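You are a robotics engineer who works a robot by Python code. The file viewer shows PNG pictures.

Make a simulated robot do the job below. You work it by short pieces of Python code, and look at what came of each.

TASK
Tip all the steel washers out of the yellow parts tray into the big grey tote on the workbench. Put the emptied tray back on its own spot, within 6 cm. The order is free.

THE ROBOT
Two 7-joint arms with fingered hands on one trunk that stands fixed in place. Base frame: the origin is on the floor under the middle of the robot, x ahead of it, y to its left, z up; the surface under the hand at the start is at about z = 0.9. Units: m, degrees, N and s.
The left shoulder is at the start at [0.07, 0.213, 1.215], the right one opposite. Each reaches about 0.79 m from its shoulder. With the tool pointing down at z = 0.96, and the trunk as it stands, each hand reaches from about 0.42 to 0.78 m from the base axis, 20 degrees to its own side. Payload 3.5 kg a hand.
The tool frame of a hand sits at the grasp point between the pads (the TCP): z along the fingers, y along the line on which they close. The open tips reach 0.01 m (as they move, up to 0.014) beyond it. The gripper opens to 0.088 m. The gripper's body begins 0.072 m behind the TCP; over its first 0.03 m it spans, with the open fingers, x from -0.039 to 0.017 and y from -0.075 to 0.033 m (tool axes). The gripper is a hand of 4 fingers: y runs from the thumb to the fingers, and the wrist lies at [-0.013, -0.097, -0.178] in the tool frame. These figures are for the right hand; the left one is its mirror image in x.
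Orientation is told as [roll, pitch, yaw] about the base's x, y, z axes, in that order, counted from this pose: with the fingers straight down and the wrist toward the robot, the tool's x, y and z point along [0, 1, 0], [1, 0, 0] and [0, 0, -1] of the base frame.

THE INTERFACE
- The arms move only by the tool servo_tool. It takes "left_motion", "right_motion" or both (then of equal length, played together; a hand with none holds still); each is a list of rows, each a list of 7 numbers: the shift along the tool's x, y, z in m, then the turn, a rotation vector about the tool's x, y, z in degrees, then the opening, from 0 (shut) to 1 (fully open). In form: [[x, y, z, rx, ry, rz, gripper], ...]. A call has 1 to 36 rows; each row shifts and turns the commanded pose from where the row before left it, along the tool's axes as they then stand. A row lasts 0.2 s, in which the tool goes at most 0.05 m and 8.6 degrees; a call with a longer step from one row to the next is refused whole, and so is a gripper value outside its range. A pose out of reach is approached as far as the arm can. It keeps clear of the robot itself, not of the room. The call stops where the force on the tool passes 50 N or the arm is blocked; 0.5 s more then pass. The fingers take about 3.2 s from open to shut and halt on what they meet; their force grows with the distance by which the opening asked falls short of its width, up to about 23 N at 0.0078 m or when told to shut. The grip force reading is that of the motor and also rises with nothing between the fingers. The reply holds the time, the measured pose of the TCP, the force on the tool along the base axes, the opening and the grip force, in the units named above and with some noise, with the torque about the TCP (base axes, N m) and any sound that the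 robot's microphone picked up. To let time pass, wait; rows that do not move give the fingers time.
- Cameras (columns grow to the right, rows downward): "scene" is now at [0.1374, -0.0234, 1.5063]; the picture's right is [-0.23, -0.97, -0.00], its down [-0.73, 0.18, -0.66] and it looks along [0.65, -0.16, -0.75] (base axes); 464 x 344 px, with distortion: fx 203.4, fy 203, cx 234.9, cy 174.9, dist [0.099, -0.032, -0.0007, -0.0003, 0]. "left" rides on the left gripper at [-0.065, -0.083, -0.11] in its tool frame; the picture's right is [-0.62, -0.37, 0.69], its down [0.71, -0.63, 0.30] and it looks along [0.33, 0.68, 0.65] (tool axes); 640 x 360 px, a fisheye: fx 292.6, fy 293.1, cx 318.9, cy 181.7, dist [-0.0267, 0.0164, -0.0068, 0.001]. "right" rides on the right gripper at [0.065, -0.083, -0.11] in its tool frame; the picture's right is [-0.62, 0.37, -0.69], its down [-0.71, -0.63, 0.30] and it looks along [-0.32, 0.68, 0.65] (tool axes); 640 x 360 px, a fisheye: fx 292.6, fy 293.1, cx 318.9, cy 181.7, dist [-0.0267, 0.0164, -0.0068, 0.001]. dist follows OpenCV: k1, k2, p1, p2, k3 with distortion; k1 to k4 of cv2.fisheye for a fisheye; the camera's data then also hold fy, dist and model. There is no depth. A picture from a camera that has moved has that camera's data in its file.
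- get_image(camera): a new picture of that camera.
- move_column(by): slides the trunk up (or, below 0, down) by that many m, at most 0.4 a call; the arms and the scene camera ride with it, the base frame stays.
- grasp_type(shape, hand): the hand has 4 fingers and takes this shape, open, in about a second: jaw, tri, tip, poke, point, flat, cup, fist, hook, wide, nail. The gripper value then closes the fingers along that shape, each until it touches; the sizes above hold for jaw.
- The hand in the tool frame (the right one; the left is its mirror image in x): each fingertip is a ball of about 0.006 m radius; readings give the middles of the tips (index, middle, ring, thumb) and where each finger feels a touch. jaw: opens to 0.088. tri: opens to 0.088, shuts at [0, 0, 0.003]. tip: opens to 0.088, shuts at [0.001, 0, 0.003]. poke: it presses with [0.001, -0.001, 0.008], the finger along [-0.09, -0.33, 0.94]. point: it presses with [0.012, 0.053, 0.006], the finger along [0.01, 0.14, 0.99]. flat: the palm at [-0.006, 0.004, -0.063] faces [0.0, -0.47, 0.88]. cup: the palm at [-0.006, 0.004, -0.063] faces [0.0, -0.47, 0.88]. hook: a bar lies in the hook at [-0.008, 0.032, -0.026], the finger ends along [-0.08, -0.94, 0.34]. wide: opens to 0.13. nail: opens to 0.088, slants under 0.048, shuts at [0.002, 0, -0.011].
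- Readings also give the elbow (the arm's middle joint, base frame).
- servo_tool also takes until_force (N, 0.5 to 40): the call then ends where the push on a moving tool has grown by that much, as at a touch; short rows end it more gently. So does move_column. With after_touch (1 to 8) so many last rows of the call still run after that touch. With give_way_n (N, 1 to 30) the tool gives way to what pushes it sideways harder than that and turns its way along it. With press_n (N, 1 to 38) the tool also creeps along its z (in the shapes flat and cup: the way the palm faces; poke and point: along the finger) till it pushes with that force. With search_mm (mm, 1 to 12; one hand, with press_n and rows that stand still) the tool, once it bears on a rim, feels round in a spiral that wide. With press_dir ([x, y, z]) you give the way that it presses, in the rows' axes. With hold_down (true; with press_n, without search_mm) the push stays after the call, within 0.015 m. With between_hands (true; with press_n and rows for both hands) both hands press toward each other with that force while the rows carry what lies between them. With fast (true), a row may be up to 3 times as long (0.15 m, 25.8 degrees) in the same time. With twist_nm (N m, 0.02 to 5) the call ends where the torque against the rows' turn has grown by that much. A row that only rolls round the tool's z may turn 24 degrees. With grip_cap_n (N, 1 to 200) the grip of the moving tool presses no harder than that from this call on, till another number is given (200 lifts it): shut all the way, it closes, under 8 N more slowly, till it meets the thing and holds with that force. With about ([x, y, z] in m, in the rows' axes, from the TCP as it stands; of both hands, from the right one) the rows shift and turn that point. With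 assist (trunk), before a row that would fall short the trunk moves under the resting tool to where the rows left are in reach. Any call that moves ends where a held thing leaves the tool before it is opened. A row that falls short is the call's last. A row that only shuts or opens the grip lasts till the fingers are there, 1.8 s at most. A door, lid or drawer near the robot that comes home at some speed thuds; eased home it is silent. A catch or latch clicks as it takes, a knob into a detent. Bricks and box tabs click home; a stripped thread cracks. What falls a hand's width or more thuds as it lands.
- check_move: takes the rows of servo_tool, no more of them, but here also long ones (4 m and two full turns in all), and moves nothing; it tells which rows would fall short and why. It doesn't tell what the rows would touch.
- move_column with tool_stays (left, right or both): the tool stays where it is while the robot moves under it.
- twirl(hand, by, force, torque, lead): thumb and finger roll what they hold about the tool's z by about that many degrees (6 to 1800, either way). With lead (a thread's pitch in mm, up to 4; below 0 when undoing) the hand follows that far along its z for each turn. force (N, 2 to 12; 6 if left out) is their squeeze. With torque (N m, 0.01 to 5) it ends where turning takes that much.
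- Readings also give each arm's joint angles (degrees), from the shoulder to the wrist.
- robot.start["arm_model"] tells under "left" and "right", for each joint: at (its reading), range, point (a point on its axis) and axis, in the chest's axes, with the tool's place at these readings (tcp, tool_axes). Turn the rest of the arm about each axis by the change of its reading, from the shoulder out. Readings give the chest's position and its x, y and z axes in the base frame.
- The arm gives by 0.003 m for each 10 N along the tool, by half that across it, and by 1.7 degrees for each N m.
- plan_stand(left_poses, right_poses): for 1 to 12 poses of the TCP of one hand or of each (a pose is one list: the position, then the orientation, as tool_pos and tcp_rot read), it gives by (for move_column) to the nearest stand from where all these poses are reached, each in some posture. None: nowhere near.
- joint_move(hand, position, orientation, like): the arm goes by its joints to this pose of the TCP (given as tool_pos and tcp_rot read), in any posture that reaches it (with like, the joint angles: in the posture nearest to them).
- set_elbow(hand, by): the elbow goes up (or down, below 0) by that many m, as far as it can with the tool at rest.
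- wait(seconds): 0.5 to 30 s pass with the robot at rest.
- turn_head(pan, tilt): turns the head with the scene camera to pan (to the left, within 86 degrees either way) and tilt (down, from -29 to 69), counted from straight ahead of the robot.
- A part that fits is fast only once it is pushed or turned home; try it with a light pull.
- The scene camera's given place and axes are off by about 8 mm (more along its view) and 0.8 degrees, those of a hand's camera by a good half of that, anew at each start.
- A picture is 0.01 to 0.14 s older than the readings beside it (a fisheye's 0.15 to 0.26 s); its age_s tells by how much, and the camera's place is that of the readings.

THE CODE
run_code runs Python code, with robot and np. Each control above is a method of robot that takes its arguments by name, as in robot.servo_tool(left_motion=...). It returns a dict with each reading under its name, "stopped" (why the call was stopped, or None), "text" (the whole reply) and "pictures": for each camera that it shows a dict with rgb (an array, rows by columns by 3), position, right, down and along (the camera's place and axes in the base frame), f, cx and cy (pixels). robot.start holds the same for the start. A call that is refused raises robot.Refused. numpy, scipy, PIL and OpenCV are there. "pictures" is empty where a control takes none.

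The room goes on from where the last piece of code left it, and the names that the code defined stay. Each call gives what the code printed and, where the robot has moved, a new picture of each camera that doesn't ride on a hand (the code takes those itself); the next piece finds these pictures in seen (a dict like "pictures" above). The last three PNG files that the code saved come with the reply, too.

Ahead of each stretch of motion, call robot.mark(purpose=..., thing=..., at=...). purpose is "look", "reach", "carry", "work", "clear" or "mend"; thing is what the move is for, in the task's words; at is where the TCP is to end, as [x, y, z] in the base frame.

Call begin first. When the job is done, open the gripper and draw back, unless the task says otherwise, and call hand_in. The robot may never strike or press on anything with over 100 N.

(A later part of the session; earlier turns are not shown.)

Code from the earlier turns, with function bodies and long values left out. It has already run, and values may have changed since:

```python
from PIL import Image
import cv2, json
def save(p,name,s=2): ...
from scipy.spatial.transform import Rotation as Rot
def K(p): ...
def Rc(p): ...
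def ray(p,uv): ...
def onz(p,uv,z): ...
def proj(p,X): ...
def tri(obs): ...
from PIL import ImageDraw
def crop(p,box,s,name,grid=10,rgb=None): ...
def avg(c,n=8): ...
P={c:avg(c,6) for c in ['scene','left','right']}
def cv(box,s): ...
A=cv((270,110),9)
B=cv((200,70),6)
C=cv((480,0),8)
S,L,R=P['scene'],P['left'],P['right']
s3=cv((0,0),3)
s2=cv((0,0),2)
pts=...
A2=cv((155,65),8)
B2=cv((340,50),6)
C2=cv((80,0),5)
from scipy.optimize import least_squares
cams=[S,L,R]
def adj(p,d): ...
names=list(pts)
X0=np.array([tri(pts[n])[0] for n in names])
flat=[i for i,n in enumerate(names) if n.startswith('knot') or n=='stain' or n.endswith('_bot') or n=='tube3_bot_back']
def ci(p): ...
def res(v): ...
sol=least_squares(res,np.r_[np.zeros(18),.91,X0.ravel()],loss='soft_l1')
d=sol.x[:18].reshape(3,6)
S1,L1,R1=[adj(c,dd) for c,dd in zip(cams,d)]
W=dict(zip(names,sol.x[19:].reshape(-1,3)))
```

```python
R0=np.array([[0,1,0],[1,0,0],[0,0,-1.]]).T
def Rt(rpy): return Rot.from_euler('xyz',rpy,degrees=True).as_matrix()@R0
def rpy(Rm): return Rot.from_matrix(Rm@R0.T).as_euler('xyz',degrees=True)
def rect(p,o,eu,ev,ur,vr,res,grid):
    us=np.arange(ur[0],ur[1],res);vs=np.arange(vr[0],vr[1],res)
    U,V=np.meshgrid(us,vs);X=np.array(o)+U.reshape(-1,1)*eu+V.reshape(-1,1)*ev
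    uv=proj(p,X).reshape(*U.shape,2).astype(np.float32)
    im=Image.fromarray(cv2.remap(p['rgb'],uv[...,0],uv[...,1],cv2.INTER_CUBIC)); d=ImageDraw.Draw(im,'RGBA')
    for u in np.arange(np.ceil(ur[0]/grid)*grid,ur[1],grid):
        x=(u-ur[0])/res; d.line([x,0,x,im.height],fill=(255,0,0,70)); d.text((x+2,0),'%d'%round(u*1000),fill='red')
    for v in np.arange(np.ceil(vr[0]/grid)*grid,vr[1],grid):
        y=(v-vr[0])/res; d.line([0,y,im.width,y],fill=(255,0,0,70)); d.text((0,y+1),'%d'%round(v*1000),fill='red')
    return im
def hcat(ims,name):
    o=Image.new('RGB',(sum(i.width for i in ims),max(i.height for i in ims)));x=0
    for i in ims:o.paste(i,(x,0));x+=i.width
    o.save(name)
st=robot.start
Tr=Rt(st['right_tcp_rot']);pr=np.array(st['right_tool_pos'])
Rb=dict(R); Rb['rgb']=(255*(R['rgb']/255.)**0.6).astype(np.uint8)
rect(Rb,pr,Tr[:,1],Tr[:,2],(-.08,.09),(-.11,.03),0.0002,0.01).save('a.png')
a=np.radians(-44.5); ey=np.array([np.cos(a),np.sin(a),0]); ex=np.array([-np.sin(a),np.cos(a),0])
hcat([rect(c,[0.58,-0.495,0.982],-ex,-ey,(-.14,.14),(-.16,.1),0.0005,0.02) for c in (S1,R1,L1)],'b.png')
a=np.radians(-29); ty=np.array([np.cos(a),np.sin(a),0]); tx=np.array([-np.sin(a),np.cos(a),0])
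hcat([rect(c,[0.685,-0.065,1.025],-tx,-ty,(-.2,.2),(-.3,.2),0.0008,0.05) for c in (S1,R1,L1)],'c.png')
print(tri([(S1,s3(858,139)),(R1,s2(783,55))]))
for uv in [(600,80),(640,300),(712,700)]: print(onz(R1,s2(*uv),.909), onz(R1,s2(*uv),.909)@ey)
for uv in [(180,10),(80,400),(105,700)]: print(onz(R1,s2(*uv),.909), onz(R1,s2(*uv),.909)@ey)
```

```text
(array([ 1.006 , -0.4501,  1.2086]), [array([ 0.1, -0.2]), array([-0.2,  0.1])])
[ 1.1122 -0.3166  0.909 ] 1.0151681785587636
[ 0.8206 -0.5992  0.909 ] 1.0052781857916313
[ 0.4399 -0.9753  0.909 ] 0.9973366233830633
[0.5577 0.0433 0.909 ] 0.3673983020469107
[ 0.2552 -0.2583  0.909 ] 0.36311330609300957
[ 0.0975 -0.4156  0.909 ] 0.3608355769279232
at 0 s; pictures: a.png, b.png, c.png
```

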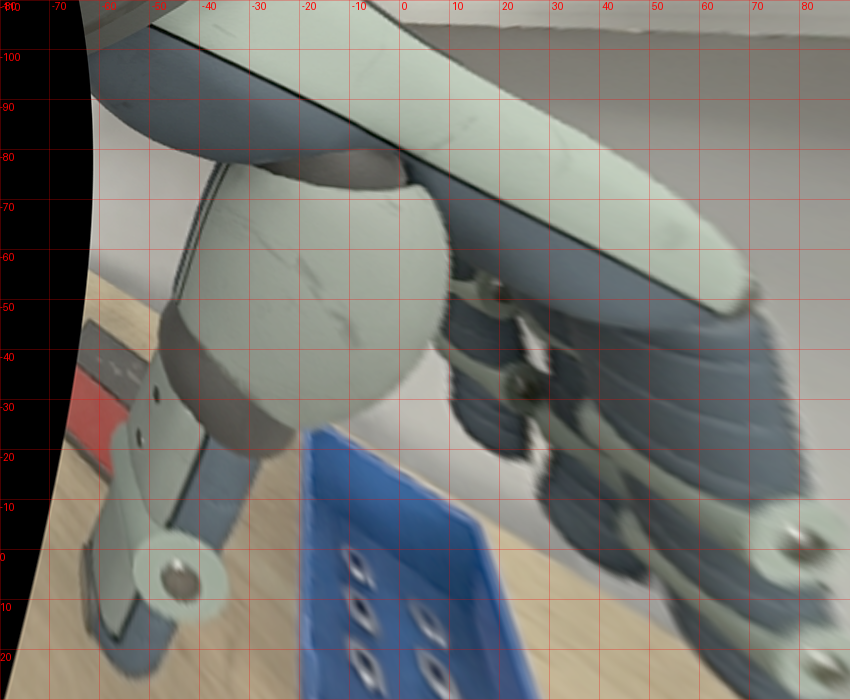

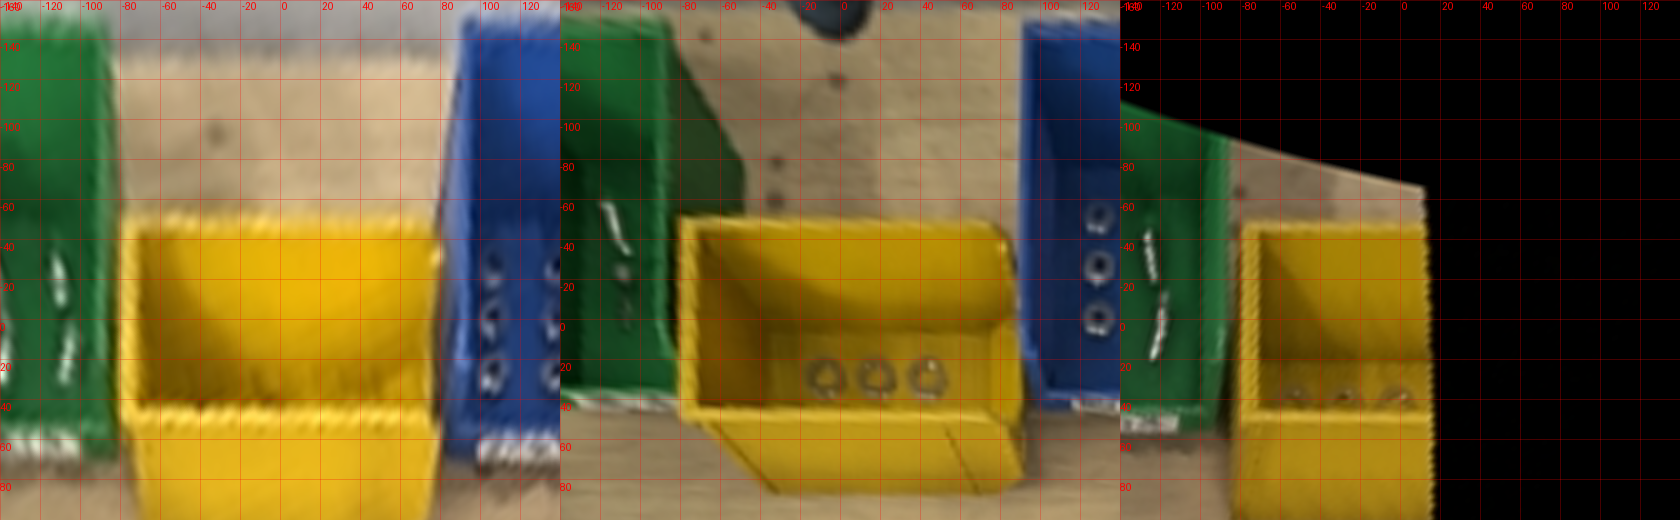

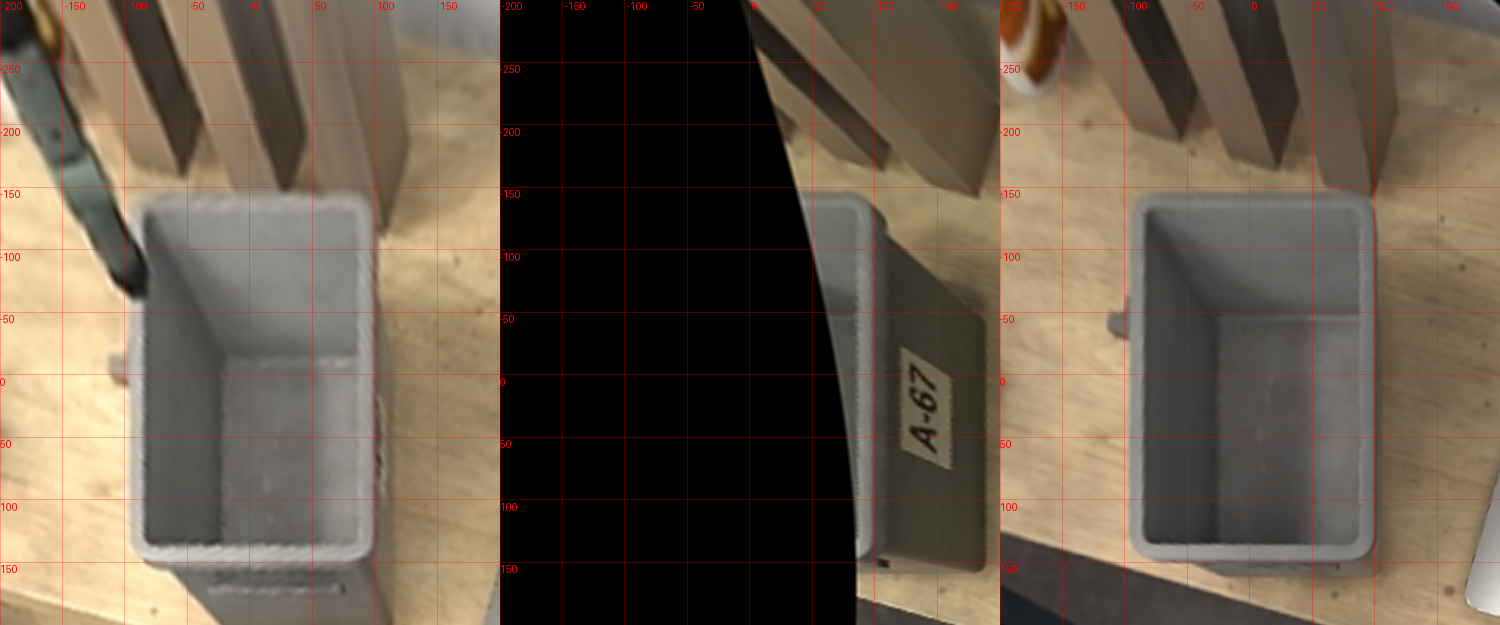

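```python
def overlay(p,Xs,name,s=2,lines=()):
    im=Image.fromarray(p['rgb']); im=im.resize((im.width*s,im.height*s),Image.LANCZOS); d=ImageDraw.Draw(im)
    if len(Xs):
        for u in (proj(p,Xs)+.5)*s: d.ellipse([u[0]-3,u[1]-3,u[0]+3,u[1]+3],fill='red')
    for a,b in lines:
        u=(proj(p,np.linspace(a,b,12))+.5)*s; d.line([tuple(x) for x in u],fill='red')
    im.save(name)
overlay(Rb,pr+np.array(st['right_fingertips'])@Tr.T,'a.png')
# shelf: bracket foot on the wall; the front edge seen in two cameras
def plane_ang(p,uv):
    d=ray(p,uv); return np.array([p['position']@ey,p['position'][2]]),np.array([d@ey,d[2]])
for nm,p,uv in [('S',S1,s3(1300,22)),('S',S1,s3(1150,8)),('R',R1,s2(1045,150)),('R',R1,s2(1020,165)),('R',R1,s2(985,190)),('L',L1,s2(300,137)),('L',L1,s2(314,145))]:
    o,dd=plane_ang(p,uv); print(nm,[(e,round(o[1]+dd[1]/dd[0]*(e-o[0]),3)) for e in (.7,.75,.8,.85,.9,1.03)])
print(robot.plan_stand(right_poses=[[0.58,-0.495,0.96,0,0,-45.3]]))
def Rpour(yaw,tilt): return Rt([0,0,yaw])@Rot.from_rotvec([0,tilt,0],degrees=True).as_matrix()
for yaw in (-29,-45,-60):
  for t in (60,90,110,125):
    M=Rpour(yaw,t); r=robot.plan_stand(right_poses=[[0.58,-0.495,0.96,0,0,-45.3],[0.67,-0.08,1.15,*rpy(M)]]); print(yaw,t,M[:,0],M[:,2],r['text'])
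```

```text
S [(0.7, np.float64(1.41)), (0.75, np.float64(1.402)), (0.8, np.float64(1.394)), (0.85, np.float64(1.386)), (0.9, np.float64(1.378)), (1.03, np.float64(1.357))]
S [(0.7, np.float64(1.41)), (0.75, np.float64(1.402)), (0.8, np.float64(1.394)), (0.85, np.float64(1.386)), (0.9, np.float64(1.378)), (1.03, np.float64(1.357))]
R [(0.7, np.float64(1.416)), (0.75, np.float64(1.42)), (0.8, np.float64(1.425)), (0.85, np.float64(1.429)), (0.9, np.float64(1.433)), (1.03, np.float64(1.444))]
R [(0.7, np.float64(1.402)), (0.75, np.float64(1.404)), (0.8, np.float64(1.405)), (0.85, np.float64(1.407)), (0.9, np.float64(1.408)), (1.03, np.float64(1.412))]
R [(0.7, np.float64(1.382)), (0.75, np.float64(1.38)), (0.8, np.float64(1.377)), (0.85, np.float64(1.375)), (0.9, np.float64(1.372)), (1.03, np.float64(1.366))]
L [(0.7, np.float64(1.405)), (0.75, np.float64(1.403)), (0.8, np.float64(1.401)), (0.85, np.float64(1.399)), (0.9, np.float64(1.397)), (1.03, np.float64(1.392))]
L [(0.7, np.float64(1.382)), (0.75, np.float64(1.377)), (0.8, np.float64(1.372)), (0.85, np.float64(1.367)), (0.9, np.float64(1.362)), (1.03, np.float64(1.349))]
{'stopped': None, 'text': 'by: -0.1', 'by': -0.1, 'pictures': {}}
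-29 60 [0.2424 0.4373 0.866 ] [ 0.4199  0.7574 -0.5   ] by: 0.0
-29 90 [0. 0. 1.] [ 0.4848  0.8746 -0.    ] by: 0.0
-29 110 [-0.1658 -0.2991  0.9397] [0.4556 0.8219 0.342 ] by: 0.0
-29 125 [-0.2781 -0.5017  0.8192] [0.3971 0.7164 0.5736] by: -0.1
-45 60 [0.3536 0.3536 0.866 ] [ 0.6124  0.6124 -0.5   ] by: 0.0
-45 90 [0. 0. 1.] [ 0.7071  0.7071 -0.    ] by: 0.0
-45 110 [-0.2418 -0.2418  0.9397] [0.6645 0.6645 0.342 ] by: 0.0
-45 125 [-0.4056 -0.4056  0.8192] [0.5792 0.5792 0.5736] by: -0.1
-60 60 [0.433 0.25  0.866] [ 0.75   0.433 -0.5  ] by: 0.0
-60 90 [0. 0. 1.] [ 0.866  0.5   -0.   ] by: 0.0
-60 110 [-0.2962 -0.171   0.9397] [0.8138 0.4698 0.342 ] by: 0.0
-60 125 [-0.4967 -0.2868  0.8192] [0.7094 0.4096 0.5736] by: -0.1
at 0 s; pictures: scene, a.png
```

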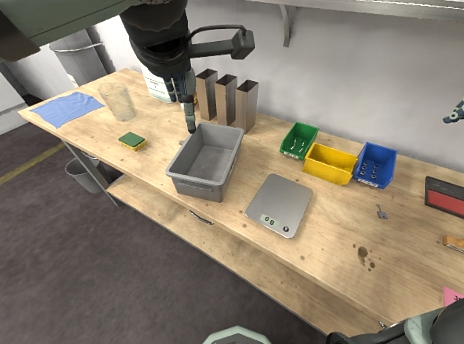

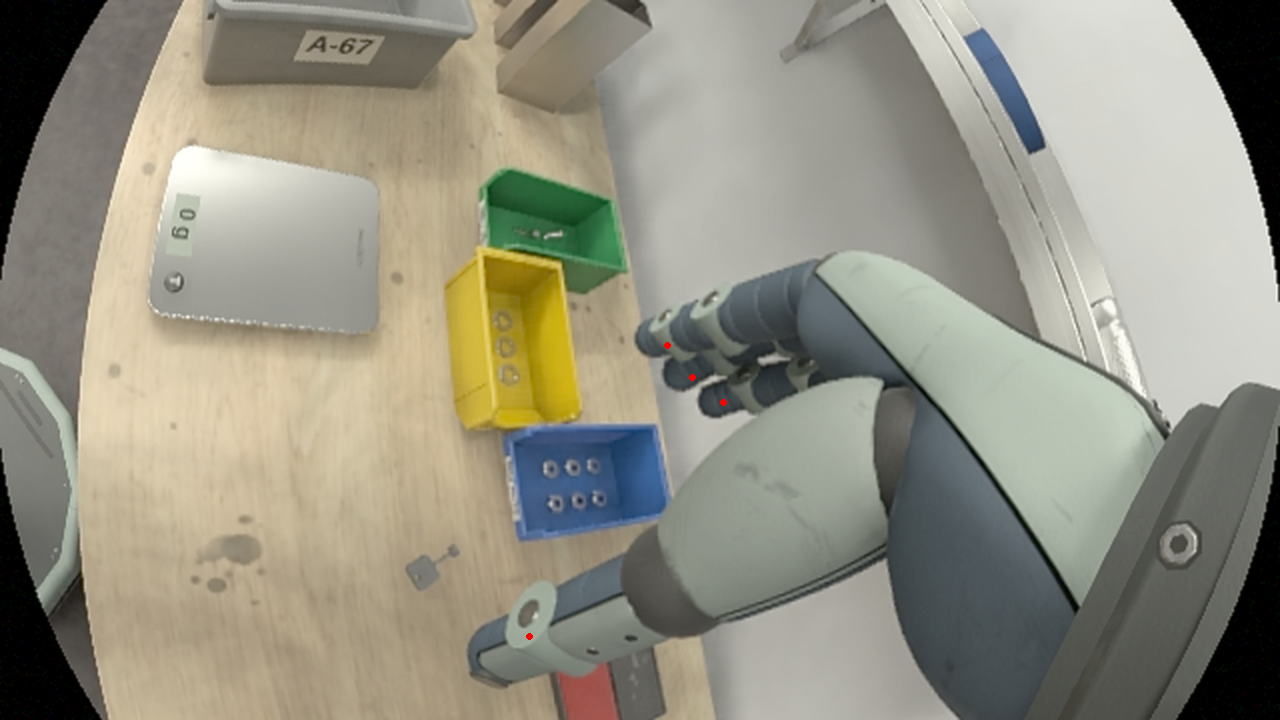

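```python
from scipy.spatial.transform import Slerp
from scipy.interpolate import CubicSpline, PchipInterpolator
AM=st['arm_model']
def fk(h,q,r):
    m=AM[h]; T=np.eye(4); pts_=[]
    for i in range(7):
        p=np.array(m['point'][i]); ax=np.array(m['axis'][i]); ax/=np.linalg.norm(ax)
        pts_.append(T[:3,:3]@p+T[:3,3])
        Ri=Rot.from_rotvec(ax*np.radians(q[i]-m['at'][i])).as_matrix(); Ti=np.eye(4); Ti[:3,:3]=Ri; Ti[:3,3]=p-Ri@p; T=T@Ti
    tcp=T[:3,:3]@m['tcp']+T[:3,3]; Rm=T[:3,:3]@np.array(m['tool_axes']).T
    c=np.array(r['chest position']); Ca=np.array(r['chest axes']).T
    return c+Ca@tcp, Ca@Rm, c+np.array(pts_)@Ca.T
def ik(h,p,M,q0,r):
    lo,hi=np.array(AM[h]['range']).T
    def f(q):
        a,b,_=fk(h,q,r); return np.r_[(a-p)*1000,Rot.from_matrix(b@M.T).as_rotvec(degrees=True)*3,(q-q0)*0.02]
    s=least_squares(f,np.clip(q0,lo+1.01,hi-1.01),bounds=(lo+1,hi-1)); return s.x,np.linalg.norm(s.fun[:6])
def rows_from(p0,M0,poses,g):
    rows=[];p,M=np.array(p0),M0
    gs=np.broadcast_to(g,(len(poses),))
    for (p1,M1),gg in zip(poses,gs):
        rows.append([*(M.T@(p1-p)),*Rot.from_matrix(M.T@M1).as_rotvec(degrees=True),gg]); p,M=p1,M1
    return [[float(x) for x in r] for r in rows]
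def ease(n):
    t=np.arange(1,n+1)/n; return t*t*(3-2*t)
def bez(ps,s):
    ps=[np.array(p,float) for p in ps]
    while len(ps)>1: ps=[a+(b-a)*s for a,b in zip(ps[:-1],ps[1:])]
    return ps[0]
def path(ps,M0,M1,n):
    sl=Slerp([0,1],Rot.from_matrix([M0,M1])); return [(bez(ps,s),sl(s).as_matrix()) for s in ease(n)]
def mx(rows):
    a=np.array(rows); return np.linalg.norm(a[:,:3],axis=1).max(),np.linalg.norm(a[:,3:6],axis=1).max()
YAW=-45.3; Mg=Rt([0,0,YAW]); gx,gy=Mg[:,0],Mg[:,1]
tc=np.array([0.58,-0.495,0.982])+0.002*gy
pg=tc+0.02*gx+[0,0,-0.018]
pre=pg+[0,0,0.075]
ap=path([pr,pre+[-0.02,0.0,0.12],pre],Tr,Mg,14)
rows=rows_from(pr,Tr,ap+path([pre,pg],Mg,Mg,4),1.0); print(mx(rows))
print(robot.check_move(right_motion=rows))
q=np.array(st['right_joint angles'])
seq=ap+[(pg,Mg),(pg+[0,0,.1],Mg)]+path([pg+[0,0,.1],[.62,-.3,1.13],[.67,-.08,1.13]],Mg,Rpour(-45,10),6)+[(np.array([.67,-.08,1.15]),Rpour(-45,t)) for t in range(20,131,10)]
for p,M in seq:
    q,e=ik('right',p,M,q,st); print(p,np.round(q),round(e,1),fk('right',q,st)[2][3],fk('right',q,st)[2][5])
```

```text
(np.float64(0.044764748658264825), np.float64(4.820566903786514))
{'stopped': None, 'text': 'every row is in reach\nright fingertips at the last pose, as now bent (base frame): [[0.631, -0.512, 0.963], [0.622, -0.523, 0.962], [0.612, -0.533, 0.965], [0.558, -0.445, 0.964]]', 'every row is in reach': '', 'right fingertips at the last pose, as now bent (base frame)': [[0.631, -0.512, 0.963], [0.622, -0.523, 0.962], [0.612, -0.533, 0.965], [0.558, -0.445, 0.964]], 'pictures': {}}
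[ 0.3202 -0.4698  1.2835] [168.   1. -84. 101. -73. -39. -15.] 0.0 [ 0.1337 -0.2477  1.5028] [ 0.2235 -0.4816  1.4614]
[ 0.341  -0.4708  1.273 ] [165.   1. -82. 101. -71. -35. -14.] 0.0 [ 0.149  -0.2463  1.4992] [ 0.2439 -0.4795  1.451 ]
[ 0.3713 -0.4723  1.257 ] [161.   0. -78. 101. -68. -31. -11.] 0.0 [ 0.1708 -0.2448  1.4923] [ 0.2739 -0.4761  1.435 ]
[ 0.4073 -0.474   1.2367] [156.   0. -74. 100. -63. -25.  -6.] 0.0 [ 0.1962 -0.2435  1.4819] [ 0.3099 -0.4716  1.4147]
[ 0.4453 -0.4759  1.2131] [151.   0. -70.  97. -59. -21.  -0.] 0.0 [ 0.2226 -0.2423  1.4679] [ 0.3483 -0.4662  1.3911]
[ 0.482  -0.4776  1.1876] [145.   0. -66.  94. -53. -17.   7.] 0.0 [ 0.2478 -0.2413  1.4509] [ 0.386  -0.4601  1.3655]
[ 0.5149 -0.4791  1.161 ] [140.   0. -62.  91. -48. -14.  14.] 0.0 [ 0.2705 -0.2404  1.4321] [ 0.4207 -0.4536  1.339 ]
[ 0.5422 -0.4803  1.1347] [135.   0. -59.  87. -43. -13.  21.] 0.0 [ 0.2898 -0.2397  1.4126] [ 0.4505 -0.447   1.3126]
[ 0.5633 -0.4813  1.1097] [130.   0. -56.  83. -38. -13.  28.] 0.0 [ 0.3054 -0.239   1.3939] [ 0.4745 -0.4406  1.2876]
[ 0.5781 -0.4818  1.0869] [127.   0. -54.  81. -33. -13.  34.] 0.0 [ 0.3173 -0.2382  1.3771] [ 0.4926 -0.4347  1.2648]
[ 0.5875 -0.4822  1.0675] [123.   0. -52.  79. -30. -13.  38.] 0.0 [ 0.3261 -0.2372  1.363 ] [ 0.5051 -0.4297  1.2453]
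[ 0.5927 -0.4823  1.0523] [121.  -0. -51.  77. -27. -13.  41.] 0.0 [ 0.3319 -0.2362  1.3525] [ 0.513  -0.4258  1.2302]
[ 0.595  -0.4824  1.0425] [120.  -0. -50.  77. -26. -14.  43.] 0.0 [ 0.3354 -0.2354  1.3459] [ 0.5171 -0.4232  1.2203]
[ 0.5956 -0.4824  1.039 ] [119.  -0. -50.  76. -25. -14.  44.] 0.0 [ 0.3365 -0.2351  1.3436] [ 0.5185 -0.4223  1.2168]
[ 0.5956 -0.4824  0.964 ] [111.   1. -46.  75. -21.  -7.  46.] 0.0 [ 0.353  -0.2414  1.2998] [ 0.5185 -0.4223  1.1418]
[ 0.5956 -0.4824  1.064 ] [122.  -0. -51.  76. -26. -17.  44.] 0.0 [ 0.3302 -0.2343  1.3561] [ 0.5185 -0.4223  1.2418]
[ 0.5994 -0.4551  1.0734] [124.  -4. -50.  79. -26. -17.  46.] 0.0 [ 0.3261 -0.2145  1.3648] [ 0.5206 -0.3968  1.2511]
[ 0.61   -0.3853  1.0938] [128. -13. -46.  83. -25. -19.  51.] 0.0 [ 0.3127 -0.1685  1.3795] [ 0.527  -0.331   1.2709]
[ 0.6264 -0.2906  1.1135] [132. -22. -39.  83. -23. -24.  60.] 0.0 [ 0.2924 -0.1202  1.3876] [ 0.5381 -0.2417  1.2896]
[ 0.6458 -0.1915  1.1256] [138. -22. -16.  78.  -2. -33.  58.] 0.0 [ 0.2771 -0.1109  1.4008] [ 0.5523 -0.148   1.3003]
[ 0.6627 -0.1124  1.1296] [134. -22.  -1.  66.  18. -40.  53.] 0.0 [ 0.286  -0.1037  1.3859] [ 0.5652 -0.0729  1.3031]
[ 0.67 -0.08  1.13] [130. -22.   7.  58.  30. -42.  45.] 0.0 [ 0.2968 -0.1002  1.3687] [ 0.5708 -0.0421  1.3029]
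[ 0.67 -0.08  1.15] [137. -16.  13.  69.  28. -30.  51.] 0.0 [ 0.2824 -0.1249  1.4021] [ 0.5501 -0.0629  1.3128]
[ 0.67 -0.08  1.15] [140. -11.  17.  79.  25. -16.  58.] 0.0 [ 0.2757 -0.1487  1.4186] [ 0.5309 -0.0821  1.2977]
[ 0.67 -0.08  1.15] [141.  -7.  19.  87.  22.  -2.  63.] 0.0 [ 0.2734 -0.1698  1.4265] [ 0.5138 -0.0991  1.2781]
[ 0.67 -0.08  1.15] [141.  -3.  19.  94.  20.  11.  67.] 0.0 [ 0.2757 -0.1877  1.4272] [ 0.4994 -0.1135  1.2546]
[ 0.67 -0.08  1.15] [139.  -0.  19.  98.  17.  25.  71.] 0.0 [ 0.2825 -0.2026  1.4218] [ 0.4881 -0.1248  1.228 ]
[ 0.67 -0.08  1.15] [137.   2.  19. 101.  13.  38.  73.] 0.0 [ 0.2931 -0.2141  1.4105] [ 0.4802 -0.1327  1.1989]
[ 0.67 -0.08  1.15] [133.   3.  18. 102.   7.  50.  75.] 0.0 [ 0.3061 -0.2203  1.3945] [ 0.4761 -0.1368  1.1684]
[ 0.67 -0.08  1.15] [128.   2.  16. 101.   1.  62.  77.] 0.0 [ 0.3197 -0.2164  1.3752] [ 0.4757 -0.1372  1.1374]
[ 0.67 -0.08  1.15] [123.  -0.  13.  98.  -5.  72.  81.] 0.0 [ 0.3327 -0.2057  1.3526] [ 0.4792 -0.1337  1.1067]
[ 0.67 -0.08  1.15] [118.  -2.  11.  93.  -9.  81.  85.] 0.0 [ 0.3445 -0.1962  1.326 ] [ 0.4864 -0.1266  1.0773]
[ 0.67 -0.08  1.15] [112.  -4.  11.  86. -11.  88.  88.] 0.0 [ 0.3541 -0.1892  1.2967] [ 0.497  -0.1159  1.0501]
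[ 0.67 -0.08  1.15] [105.  -5.  12.  78. -13.  94.  91.] 0.0 [ 0.3607 -0.1831  1.2653] [ 0.5109 -0.102   1.026 ]
at 0 s; pictures: scene
```

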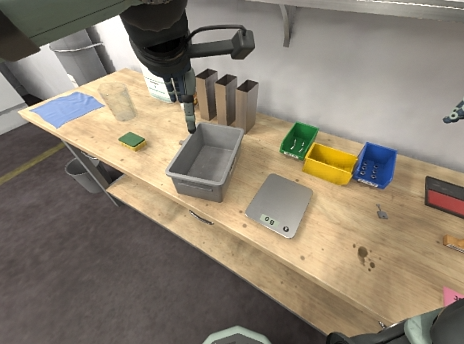

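```python
pl=np.array(st['left_tool_pos']);Tl=Rt(st['left_tcp_rot'])
plT=np.array([0.47,0.24,1.30])
lrows=rows_from(pl,Tl,path([pl,plT],Tl,Rt([0,0,-15]),14),1.0)
rrows=rows_from(pr,Tr,ap,1.0)
c=robot.check_move(right_motion=rrows,left_motion=lrows); print(c['text'])
if 'every row is in reach' in c['text']:
    robot.mark(purpose='reach',thing='yellow parts tray',at=[float(x) for x in pg])
    r=robot.grasp_type(shape='wide',hand='right')
    r=robot.servo_tool(right_motion=rrows,left_motion=lrows); print(r['text'])
    Q={c:avg(c,4) for c in ['right','left']}
    save(Q['right'],'a.png');save(Q['left'],'b.png')
```

```text
every row is in reach
left fingertips at the last pose, as now bent (base frame): [[0.514, 0.223, 1.298], [0.519, 0.236, 1.297], [0.523, 0.25, 1.3], [0.42, 0.254, 1.299]]
right fingertips at the last pose, as now bent (base frame): [[0.631, -0.512, 1.038], [0.622, -0.523, 1.037], [0.612, -0.533, 1.04], [0.558, -0.445, 1.039]]
time: 4.9
left_tool_pos: [0.4692, 0.2399, 1.3006]
left_tcp_rot: [0.2, 0.0, -15.0]
left_wrist_force: [-0.6, -0.3, 0.2]
left_wrist_torque: [0.01, 0.0, 0.0]
left_finger_gap: 0.0875
left_grasp_force: 0.0
left_shape: jaw
left_fingertips: [[-0.0049, 0.0491, 0.0019], [0.0093, 0.0507, 0.0031], [0.0236, 0.0492, -0.0003], [0.0, -0.0496, 0.0013]]
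left_joint angles: [163.8, 42.9, 53.9, 97.5, 70.3, -30.8, -49.9]
left_elbow: [0.1513, 0.3996, 1.4339]
right_tool_pos: [0.5932, -0.4819, 1.0404]
right_tcp_rot: [-0.2, -0.1, -45.2]
right_wrist_force: [0.4, 0.2, -0.1]
right_wrist_torque: [-0.04, -0.04, 0.02]
right_finger_gap: 0.1294
right_grasp_force: 0.2
right_shape: wide
right_fingertips: [[0.0051, 0.0695, -0.0125], [-0.0094, 0.0714, -0.0104], [-0.0231, 0.0726, -0.0145], [-0.0003, -0.0707, -0.013]]
right_joint angles: [120.4, -0.9, -49.9, 78.4, -25.2, -13.0, 43.4]
right_elbow: [0.3329, -0.2294, 1.3456]
left joints allow a turn about the tool's z of: [110.0, -100.0]
right joints allow a turn about the tool's z of: [70.0, -70.0]
trunk travel left (down, up): [-0.778, 0.062]
chest position: [0.0032, 0.0002, 1.2138]
chest axes: [[1.0, 0.0, -0.0031], [0.0, 1.0, -0.0001], [0.0031, 0.0001, 1.0]]
head pan, tilt: [-13.6, 48.3]
at 5 s; pictures: scene, a.png, b.png
```

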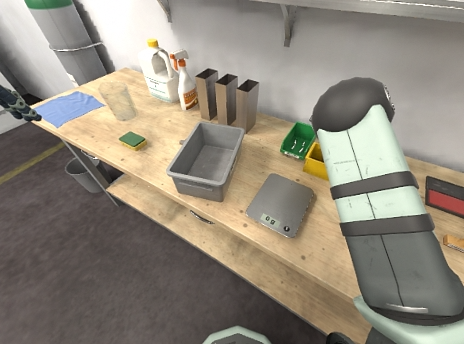

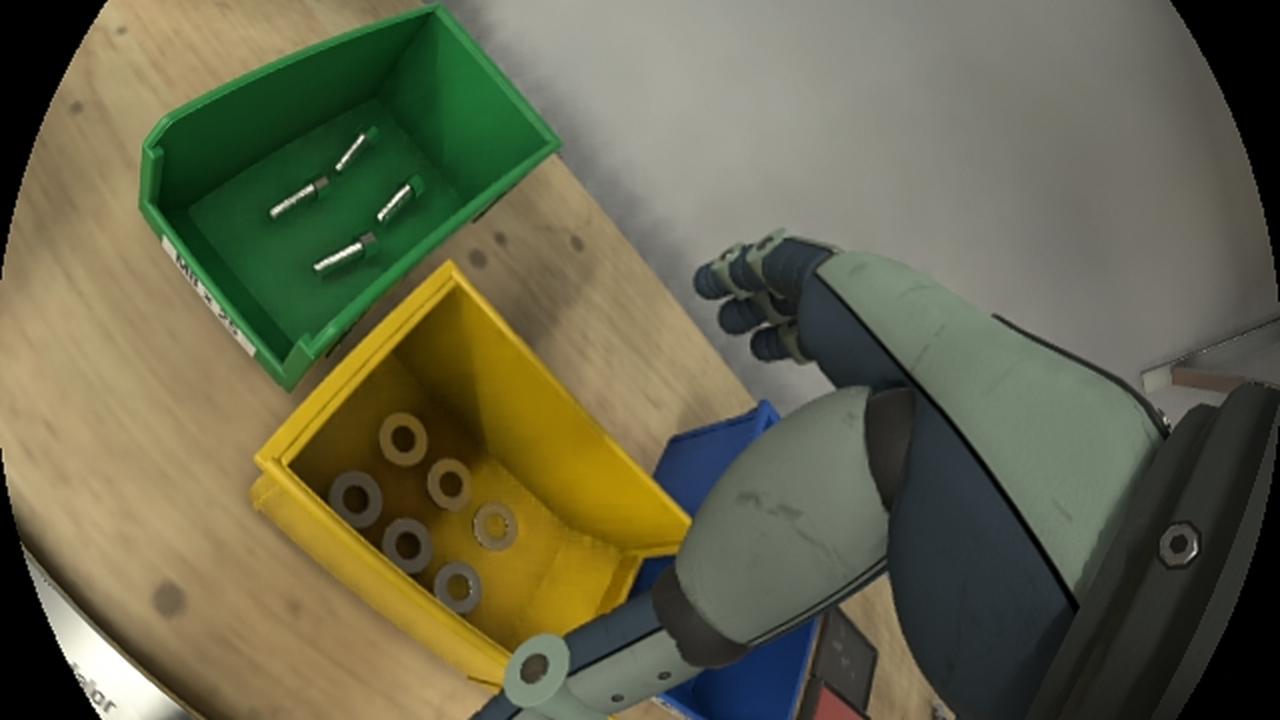

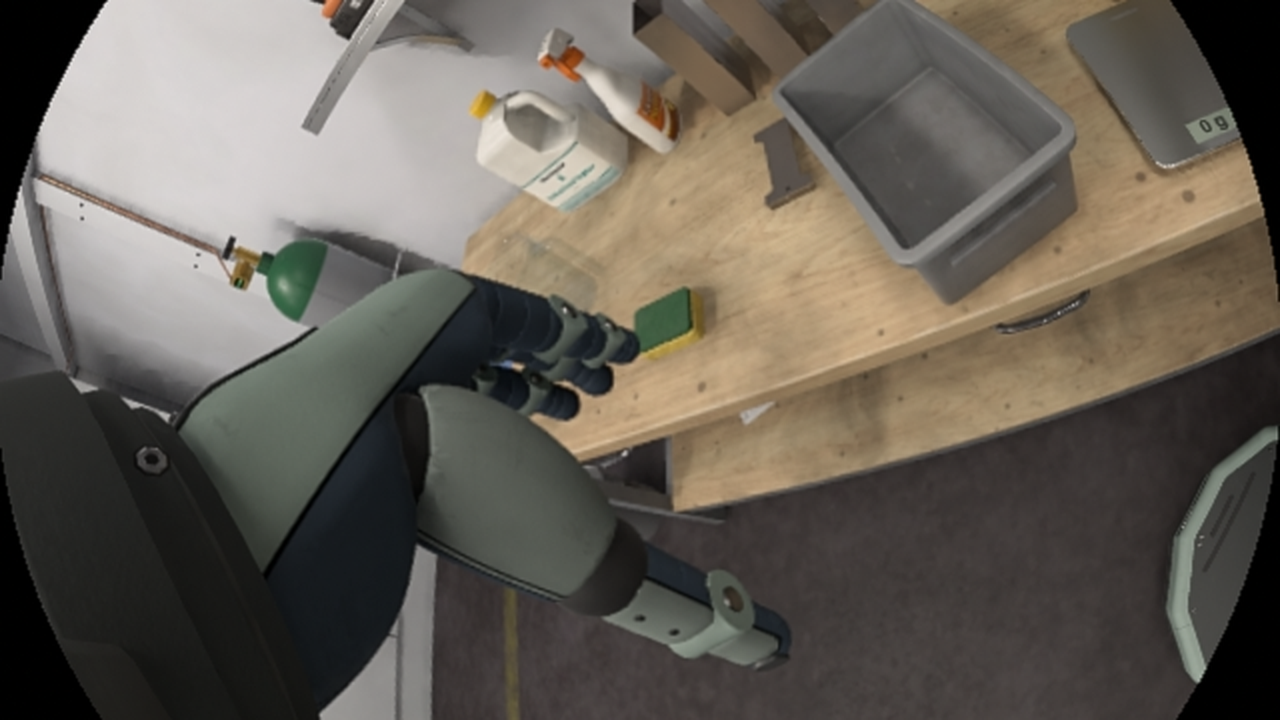

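```python
def fixcam(p,h,r):
    M=Rt(r[h+'_tcp_rot']); M0=Rt(st[h+'_tcp_rot']); dd=d_ba[2 if h=='right' else 1]
    return adj(p,np.r_[M@M0.T@dd[:3],M@M0.T@dd[3:]])
d_ba=sol.x[:18].reshape(3,6)
r_pre=r
R2=fixcam(Q['right'],'right',r)
for nm,u0,u1 in [('bn',B(229,320),s2(253,458)),('bf',B(486,368),s2(451,260)),('knot1',s2(397,278),s2(169,599)),('knot2',B(664,600),s2(577,243)),('gbr',B(686,396),s2(562,146)),('w1',B(308,543),s2(403,438)),('w3',B(327,705),s2(494,526))]:
    X,e=tri([(R1,u0),(R2,u1)]); X2,e2=tri([(R,u0),(Q['right'],u1)]); print(nm,X,e,Mg.T@(X-tc),'| raw',Mg.T@(X2-tc),e2)
hcat([rect(c,tc,-gx,-gy,(-.12,.12),(-.1,.1),0.0003,0.01) for c in (R2,Q['right'])],'a.png')
crop(Q['right'],(110,120,370,360),5,'b.png')
```

```text
bn [ 0.6119 -0.4035  0.9687] [array([0.2, 0.2]), array([-0.7,  0.2])] [ 0.087  -0.0446  0.0133] | raw [ 0.0885 -0.0473  0.0121] [array([0.2, 0.1]), array([-0.6,  0.1])]
bf [ 0.6835 -0.4765  0.9743] [array([0.5, 0. ]), array([-1.2,  0.9])] [0.0866 0.0576 0.0077] | raw [0.0882 0.0559 0.0067] [array([ 0.6, -0. ]), array([-1.3,  1.1])]
knot1 [ 0.5679 -0.3712  0.8965] [array([0. , 0.1]), array([-0.1,  0. ])] [ 0.0785 -0.0985  0.0855] | raw [ 0.0803 -0.1015  0.0847] [array([0., 0.]), array([-0., -0.])]
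knot2 [ 0.7568 -0.6142  0.8979] [array([ 0.8, -0.2]), array([-1.1,  1.2])] [0.0418 0.2071 0.0841] | raw [0.0434 0.2057 0.0832] [array([ 1. , -0.3]), array([-1.4,  1.5])]
gbr [ 0.7591 -0.5417  0.9751] [array([ 0.4, -0.2]), array([-0.6,  0.8])] [0.0945 0.1572 0.0069] | raw [0.096  0.1557 0.0055] [array([ 0.6, -0.3]), array([-0.9,  1.2])]
w1 [ 0.6309 -0.4837  0.9003] [array([0.7, 0.2]), array([-1.5,  0.8])] [0.0442 0.0258 0.0817] | raw [0.0458 0.0237 0.0812] [array([0.8, 0.2]), array([-1.6,  0.8])]
w3 [ 0.5869 -0.5263  0.9013] [array([0.5, 0.1]), array([-0.9,  0.5])] [-0.0171  0.0251  0.0807] | raw [-0.0159  0.0229  0.0802] [array([0.6, 0.1]), array([-1. ,  0.6])]
at 5 s; pictures: a.png, b.png
```

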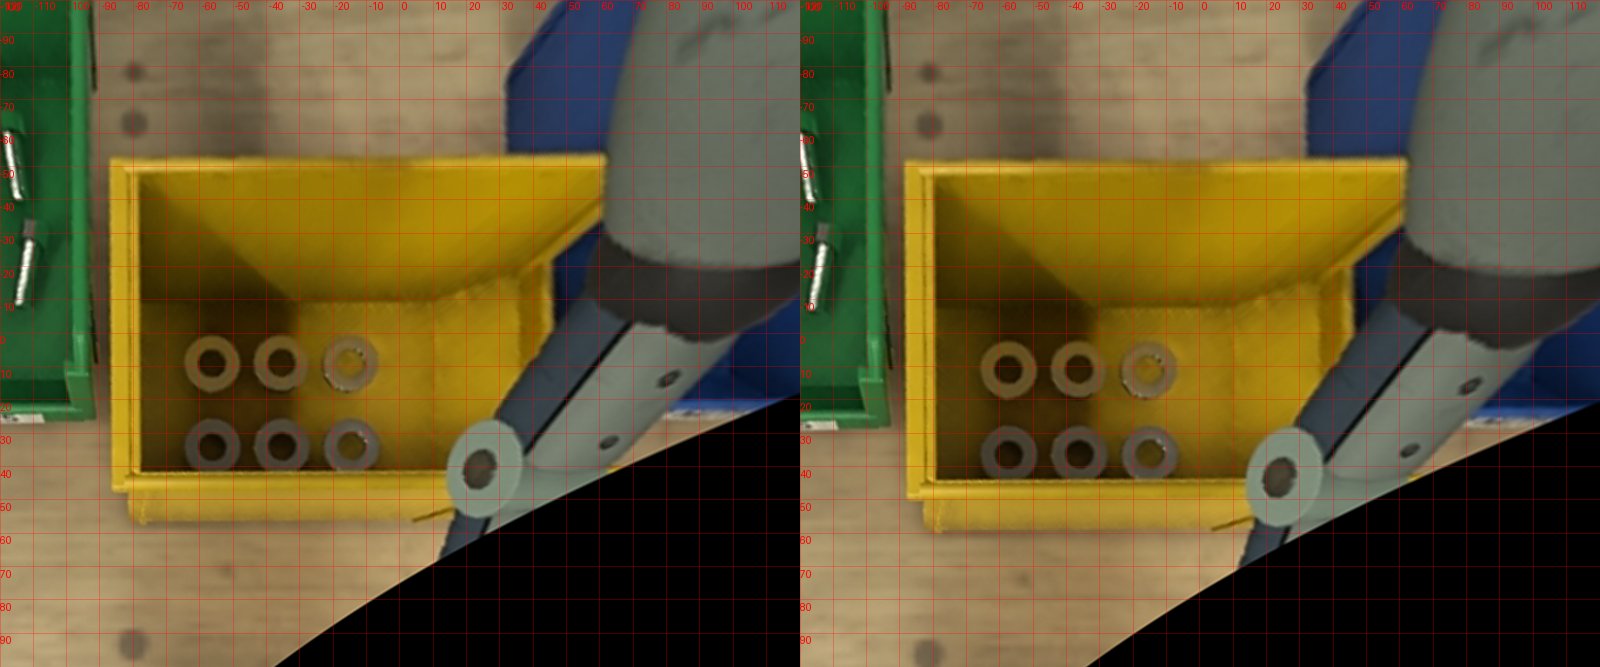

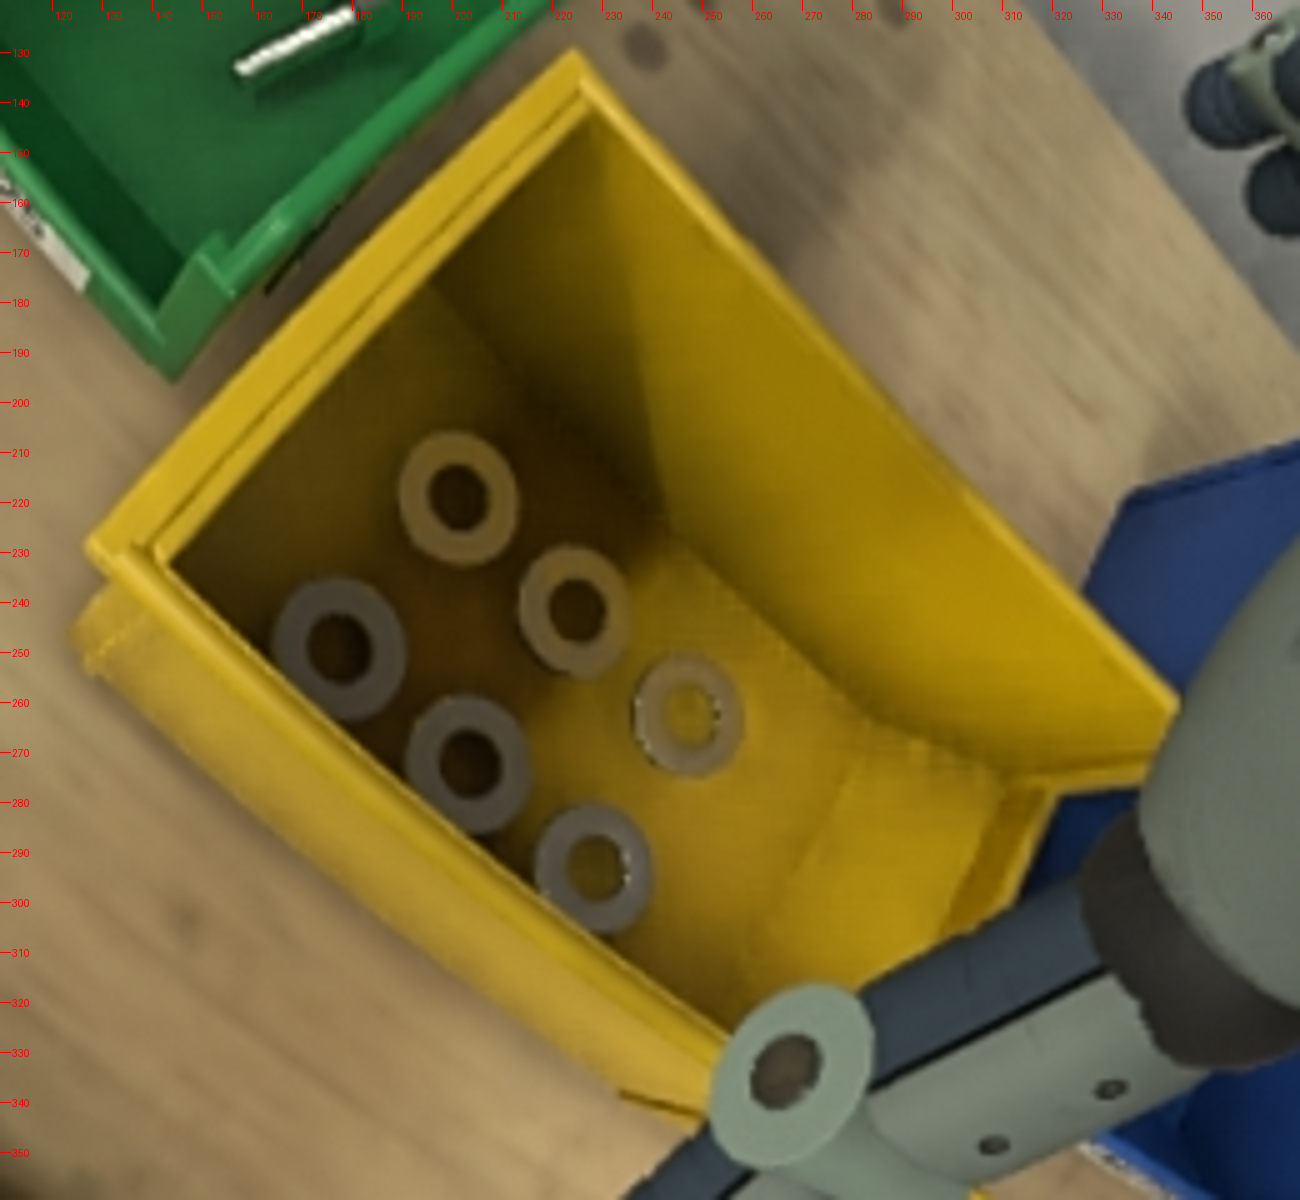

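```python
B3=cv((110,120),5); QR,QL=Q['right'],Q['left']
pts2={k:list(v) for k,v in pts.items() if k not in('y_front_far_top',)}
pts2['y_back_near_top'].append((QR,B3(84,543)));pts2['y_back_far_top'].append((QR,B3(574,46)))
pts2['knot1'].append((QR,s2(169,599)));pts2['knot2'].append((QR,s2(577,243)))
pts2['g_back_r_top'].append((QR,s2(562,146)));pts2['g_back_l_top'].append((QR,s2(439,4)))
pts2['w1']=[(R,B(308,543)),(QR,B3(459,498))];pts2['w3']=[(R,B(327,705)),(QR,B3(690,716))]
pts2['w2']=[(R,B(318,623)),(QR,B3(577,611))]
pts2['knot5'].append((QR,s2(77,107)));pts2['knot6'].append((QR,s2(121,31)))
pts2['knot9']=[(R,B(521,497)),(QR,s2(478,259))]
pts2['knot10']=[(R,B(564,506)),(QR,s2(501,239)),(L,C(533,63))]
pts2['knot3'].append((QL,s2(1189,196)));pts2['knot8'].append((QL,s2(1141,177)));pts2['knot4'].append((QL,s2(1055,242)))
pts2['tube1_bot'].append((QL,s2(755,98)))
views=[S,L,R,QL,QR]; vm=[0,1,2,1,2]; vM=[np.eye(3),Tl,Tr,Rt(r_pre['left_tcp_rot']),Rt(r_pre['right_tcp_rot'])]
def vi(p): return [i for i,c in enumerate(views) if c is p][0]
names2=list(pts2); X0=np.array([tri(pts2[n])[0] for n in names2])
flat2=[i for i,n in enumerate(names2) if n.startswith('knot') or n=='stain']
def mk(v):
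    d=v[:18].reshape(3,6); e=v[18:48].reshape(5,6)
    return [adj(c,np.r_[M@d[m,:3],M@d[m,3:]]+ee) for c,m,M,ee in zip(views,vm,vM,e)]
ob=[[(i,uv) for i,n in enumerate(names2) for p,uv in pts2[n] if p is c] for c in views]
def res2(v):
    d=v[:18].reshape(3,6); e=v[18:48].reshape(5,6); zt=v[48]; X=v[49:].reshape(-1,3); cs=mk(v); r=[]
    for c,o in zip(cs,ob): r+=list(((proj(c,X[[i for i,_ in o]])-np.array([u for _,u in o]))/0.4).ravel())
    for i,s in enumerate([1,.6,.6]): r+=list(d[i,:3]/(0.006*s))+list(d[i,3:]/np.radians(.5*s))
    r+=list((e[:,:3]/0.0005).ravel())+list((e[:,3:]/np.radians(.08)).ravel())
    r+=list((X[flat2,2]-zt)/0.0005)
    return np.array(r)
sol2=least_squares(res2,np.r_[np.zeros(48),.9,X0.ravel()],loss='soft_l1')
dm=sol2.x[:18].reshape(3,6); print(dm[:,:3],np.degrees(dm[:,3:]),sol2.x[48])
cs=mk(sol2.x); W=dict(zip(names2,sol2.x[49:].reshape(-1,3)))
for n in names2: print(n,W[n],Mg.T@(W[n]-tc),[tuple(np.round(proj(cs[vi(p)],W[n])[0]-uv,1).tolist()) for p,uv in pts2[n]])
```

```text
[[-0.0022 -0.002   0.    ]
 [ 0.0018  0.0016 -0.0035]
 [-0.0051  0.0049  0.0035]] [[ 0.0707  0.4141 -0.3315]
 [-0.2211 -0.0918  0.0686]
 [ 0.0008 -0.2135  0.1377]] 0.902284347656857
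y_back_near_top [ 0.6092 -0.4075  0.9753] [ 0.0823 -0.0436  0.0067] [(-0.4, 0.1), (0.1, -0.3), (0.5, 0.1), (0.1, -0.0)]
y_back_far_top [ 0.681  -0.4796  0.9771] [0.0826 0.0581 0.0049] [(-0.2, 0.2), (-0.4, -0.0), (-0.3, -0.1), (0.1, 0.0)]
y_back_near_bot [ 0.6074 -0.4165  0.8987] [ 0.0747 -0.0385  0.0833] [(-0.1, 0.4), (0.2, -0.1), (0.1, 0.1)]
y_front_near_top [ 0.4962 -0.5243  0.9711] [-0.0802 -0.0401  0.0109] [(0.1, 0.2), (0.1, -0.1)]
y_front_near_bot [ 0.5109 -0.5102  0.9024] [-0.0598 -0.0398  0.0796] [(-0.1, -0.2), (-0.1, 0.1)]
y_lip_near [ 0.4922 -0.5232  0.9256] [-0.0823 -0.0437  0.0564] [(-0.0, -0.1), (-0.0, 0.0)]
knot1 [ 0.5667 -0.3758  0.9023] [ 0.0744 -0.0961  0.0797] [(0.2, 0.0), (-0.2, -0.1), (-0.0, 0.0), (0.1, -0.0)]
knot2 [ 0.7533 -0.6164  0.9022] [0.0378 0.2062 0.0798] [(0.1, 0.2), (0.2, -0.3), (-0.0, 0.1)]
g_back_r_top [ 0.7564 -0.5453  0.9767] [0.09   0.1578 0.0053] [(0.2, -0.0), (-0.5, 0.2), (0.0, -0.1)]
g_back_l_top [ 0.8257 -0.4741  0.9779] [0.1894 0.156  0.0041] [(0.1, 0.2), (-0.0, 0.1), (-0.0, -0.1)]
g_lip_l [ 0.7157 -0.3608  0.9228] [ 0.1909 -0.002   0.0592] [(0.1, 0.3), (0.2, -0.1), (0.0, 0.1)]
b_back_l_top [ 0.6321 -0.6745  0.9751] [-0.0893  0.1622  0.0069] [(0.0, 0.1), (0.0, -0.0)]
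b_back_r_top [ 0.5538 -0.7327  0.9861] [-0.1858  0.1485 -0.0041] [(-0.0, -0.1), (-0.0, 0.0)]
b_lip_r [ 0.4425 -0.6265  0.9283] [-0.1903 -0.0052  0.0537] [(-0.0, -0.1), (-0.0, 0.1)]
b_lip_l [ 0.5108 -0.5556  0.9317] [-0.0918 -0.0076  0.0503] [(-0.1, -0.2), (-0.1, 0.1)]
nut [ 0.5099 -0.6479  0.9123] [-0.1574  0.0574  0.0697] [(0.0, 0.2), (0.1, -0.1)]
button [ 0.3818 -0.247   0.9211] [ 0.0336 -0.3177  0.0609] [(0.1, -0.1), (0.2, -0.0), (0.0, 0.2)]
knot3 [ 0.4319 -0.1302  0.9021] [ 0.1513 -0.3655  0.0799] [(0.2, -0.2), (-0.2, -0.0), (-0.0, 0.3), (-0.2, -0.4)]
stain [ 0.2387 -0.4396  0.9022] [-0.2037 -0.2814  0.0798] [(0.1, -0.1), (-0.1, -0.0)]
w1 [ 0.6278 -0.4867  0.9066] [0.0398 0.0257 0.0754] [(0.3, 0.1), (-0.1, 0.0)]
w3 [ 0.585  -0.529   0.9066] [-0.0204  0.0257  0.0754] [(0.1, 0.0), (-0.0, 0.0)]
knot4 [ 0.5401 -0.0241  0.9024] [ 0.3029 -0.3648  0.0796] [(0.2, -0.1), (-0.2, -0.2), (0.3, -0.0), (1.1, 3.0)]
knot5 [ 0.7771 -0.3079  0.9023] [0.2717 0.0036 0.0797] [(0.1, -0.2), (-0.3, -0.0), (-0.0, -0.0), (0.0, 0.1)]
knot6 [ 0.8316 -0.3138  0.9023] [0.3063 0.0462 0.0797] [(0.1, -0.2), (0.0, 0.1), (-0.3, -0.0), (0.1, -0.0)]
knot7 [ 0.637  -0.261   0.9023] [ 0.2051 -0.1282  0.0797] [(0.0, 0.0), (0.0, -0.0)]
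knot8 [ 0.4849 -0.1304  0.9023] [ 0.1888 -0.328   0.0797] [(-0.0, -0.1), (-0.1, 0.3), (-0.0, 0.2), (-0.1, -0.3)]
handle_end [ 0.5391 -0.0482  0.9773] [ 0.2853 -0.3483  0.0047] [(-0.1, 0.3), (-0.0, -0.4), (-0.3, -0.1)]
tube3_bot [ 0.8868 -0.2614  0.9034] [0.3824 0.0477 0.0786] [(-0.0, -0.1), (-0.0, 0.0)]
tube3_top_back [ 0.9545 -0.3283  1.1079] [ 0.3835  0.1429 -0.1259] [(0.0, -0.3), (-0.2, 0.1)]
tube3_bot_back [ 0.9569 -0.33    0.9033] [0.384  0.1459 0.0787] [(0.0, 0.2), (0.1, -0.1)]
tube1_bot [ 1.0391 -0.1135  0.9012] [0.5946 0.0498 0.0808] [(0.1, 0.2), (-0.4, -0.1), (0.2, 0.1)]
tube1_top [ 1.064  -0.0786  1.1113] [ 0.6369  0.0424 -0.1293] [(-0.1, -0.2), (0.1, 0.0)]
tube2_top [ 0.9841 -0.149   1.1127] [ 0.5306  0.0363 -0.1307] [(0.1, 0.1), (-0.1, 0.0)]
tube3_top [ 0.9018 -0.2187  1.1199] [ 0.4231  0.0279 -0.1379] [(-0.1, 0.0), (0.0, -0.0)]
t_in_nl [0.6209 0.0771 1.0156] [ 0.4315 -0.3799 -0.0336] [(-0.0, -0.0), (0.0, -0.0)]
t_in_nr [ 0.5309 -0.0734  1.0272] [ 0.2617 -0.3362 -0.0452] [(-0.7, -0.0), (0.2, -0.1)]
t_in_fl [ 0.8643 -0.0559  1.0099] [ 0.5109 -0.1141 -0.0279] [(-0.2, -0.1), (0.1, -0.0)]
t_in_fr [ 0.7692 -0.2053  1.0208] [ 0.3383 -0.0748 -0.0388] [(0.4, 0.2), (-0.1, 0.1), (0.1, -0.1)]
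t_floor_fl [ 0.8464 -0.0582  0.9103] [ 0.4966 -0.1251  0.0717] [(-0.2, -0.1), (0.1, -0.0)]
w2 [ 0.6065 -0.508   0.9067] [0.0097 0.0259 0.0753] [(0.1, 0.0), (-0.0, 0.0)]
knot9 [ 0.7275 -0.5398  0.9024] [0.0734 0.1336 0.0796] [(0.1, 0.3), (-0.1, -0.0)]
knot10 [ 0.7433 -0.5566  0.9023] [0.0728 0.1567 0.0797] [(0.2, 0.2), (-0.2, 0.1), (-0.2, -0.2)]
at 5 s; pictures: none, as the robot has not moved
```

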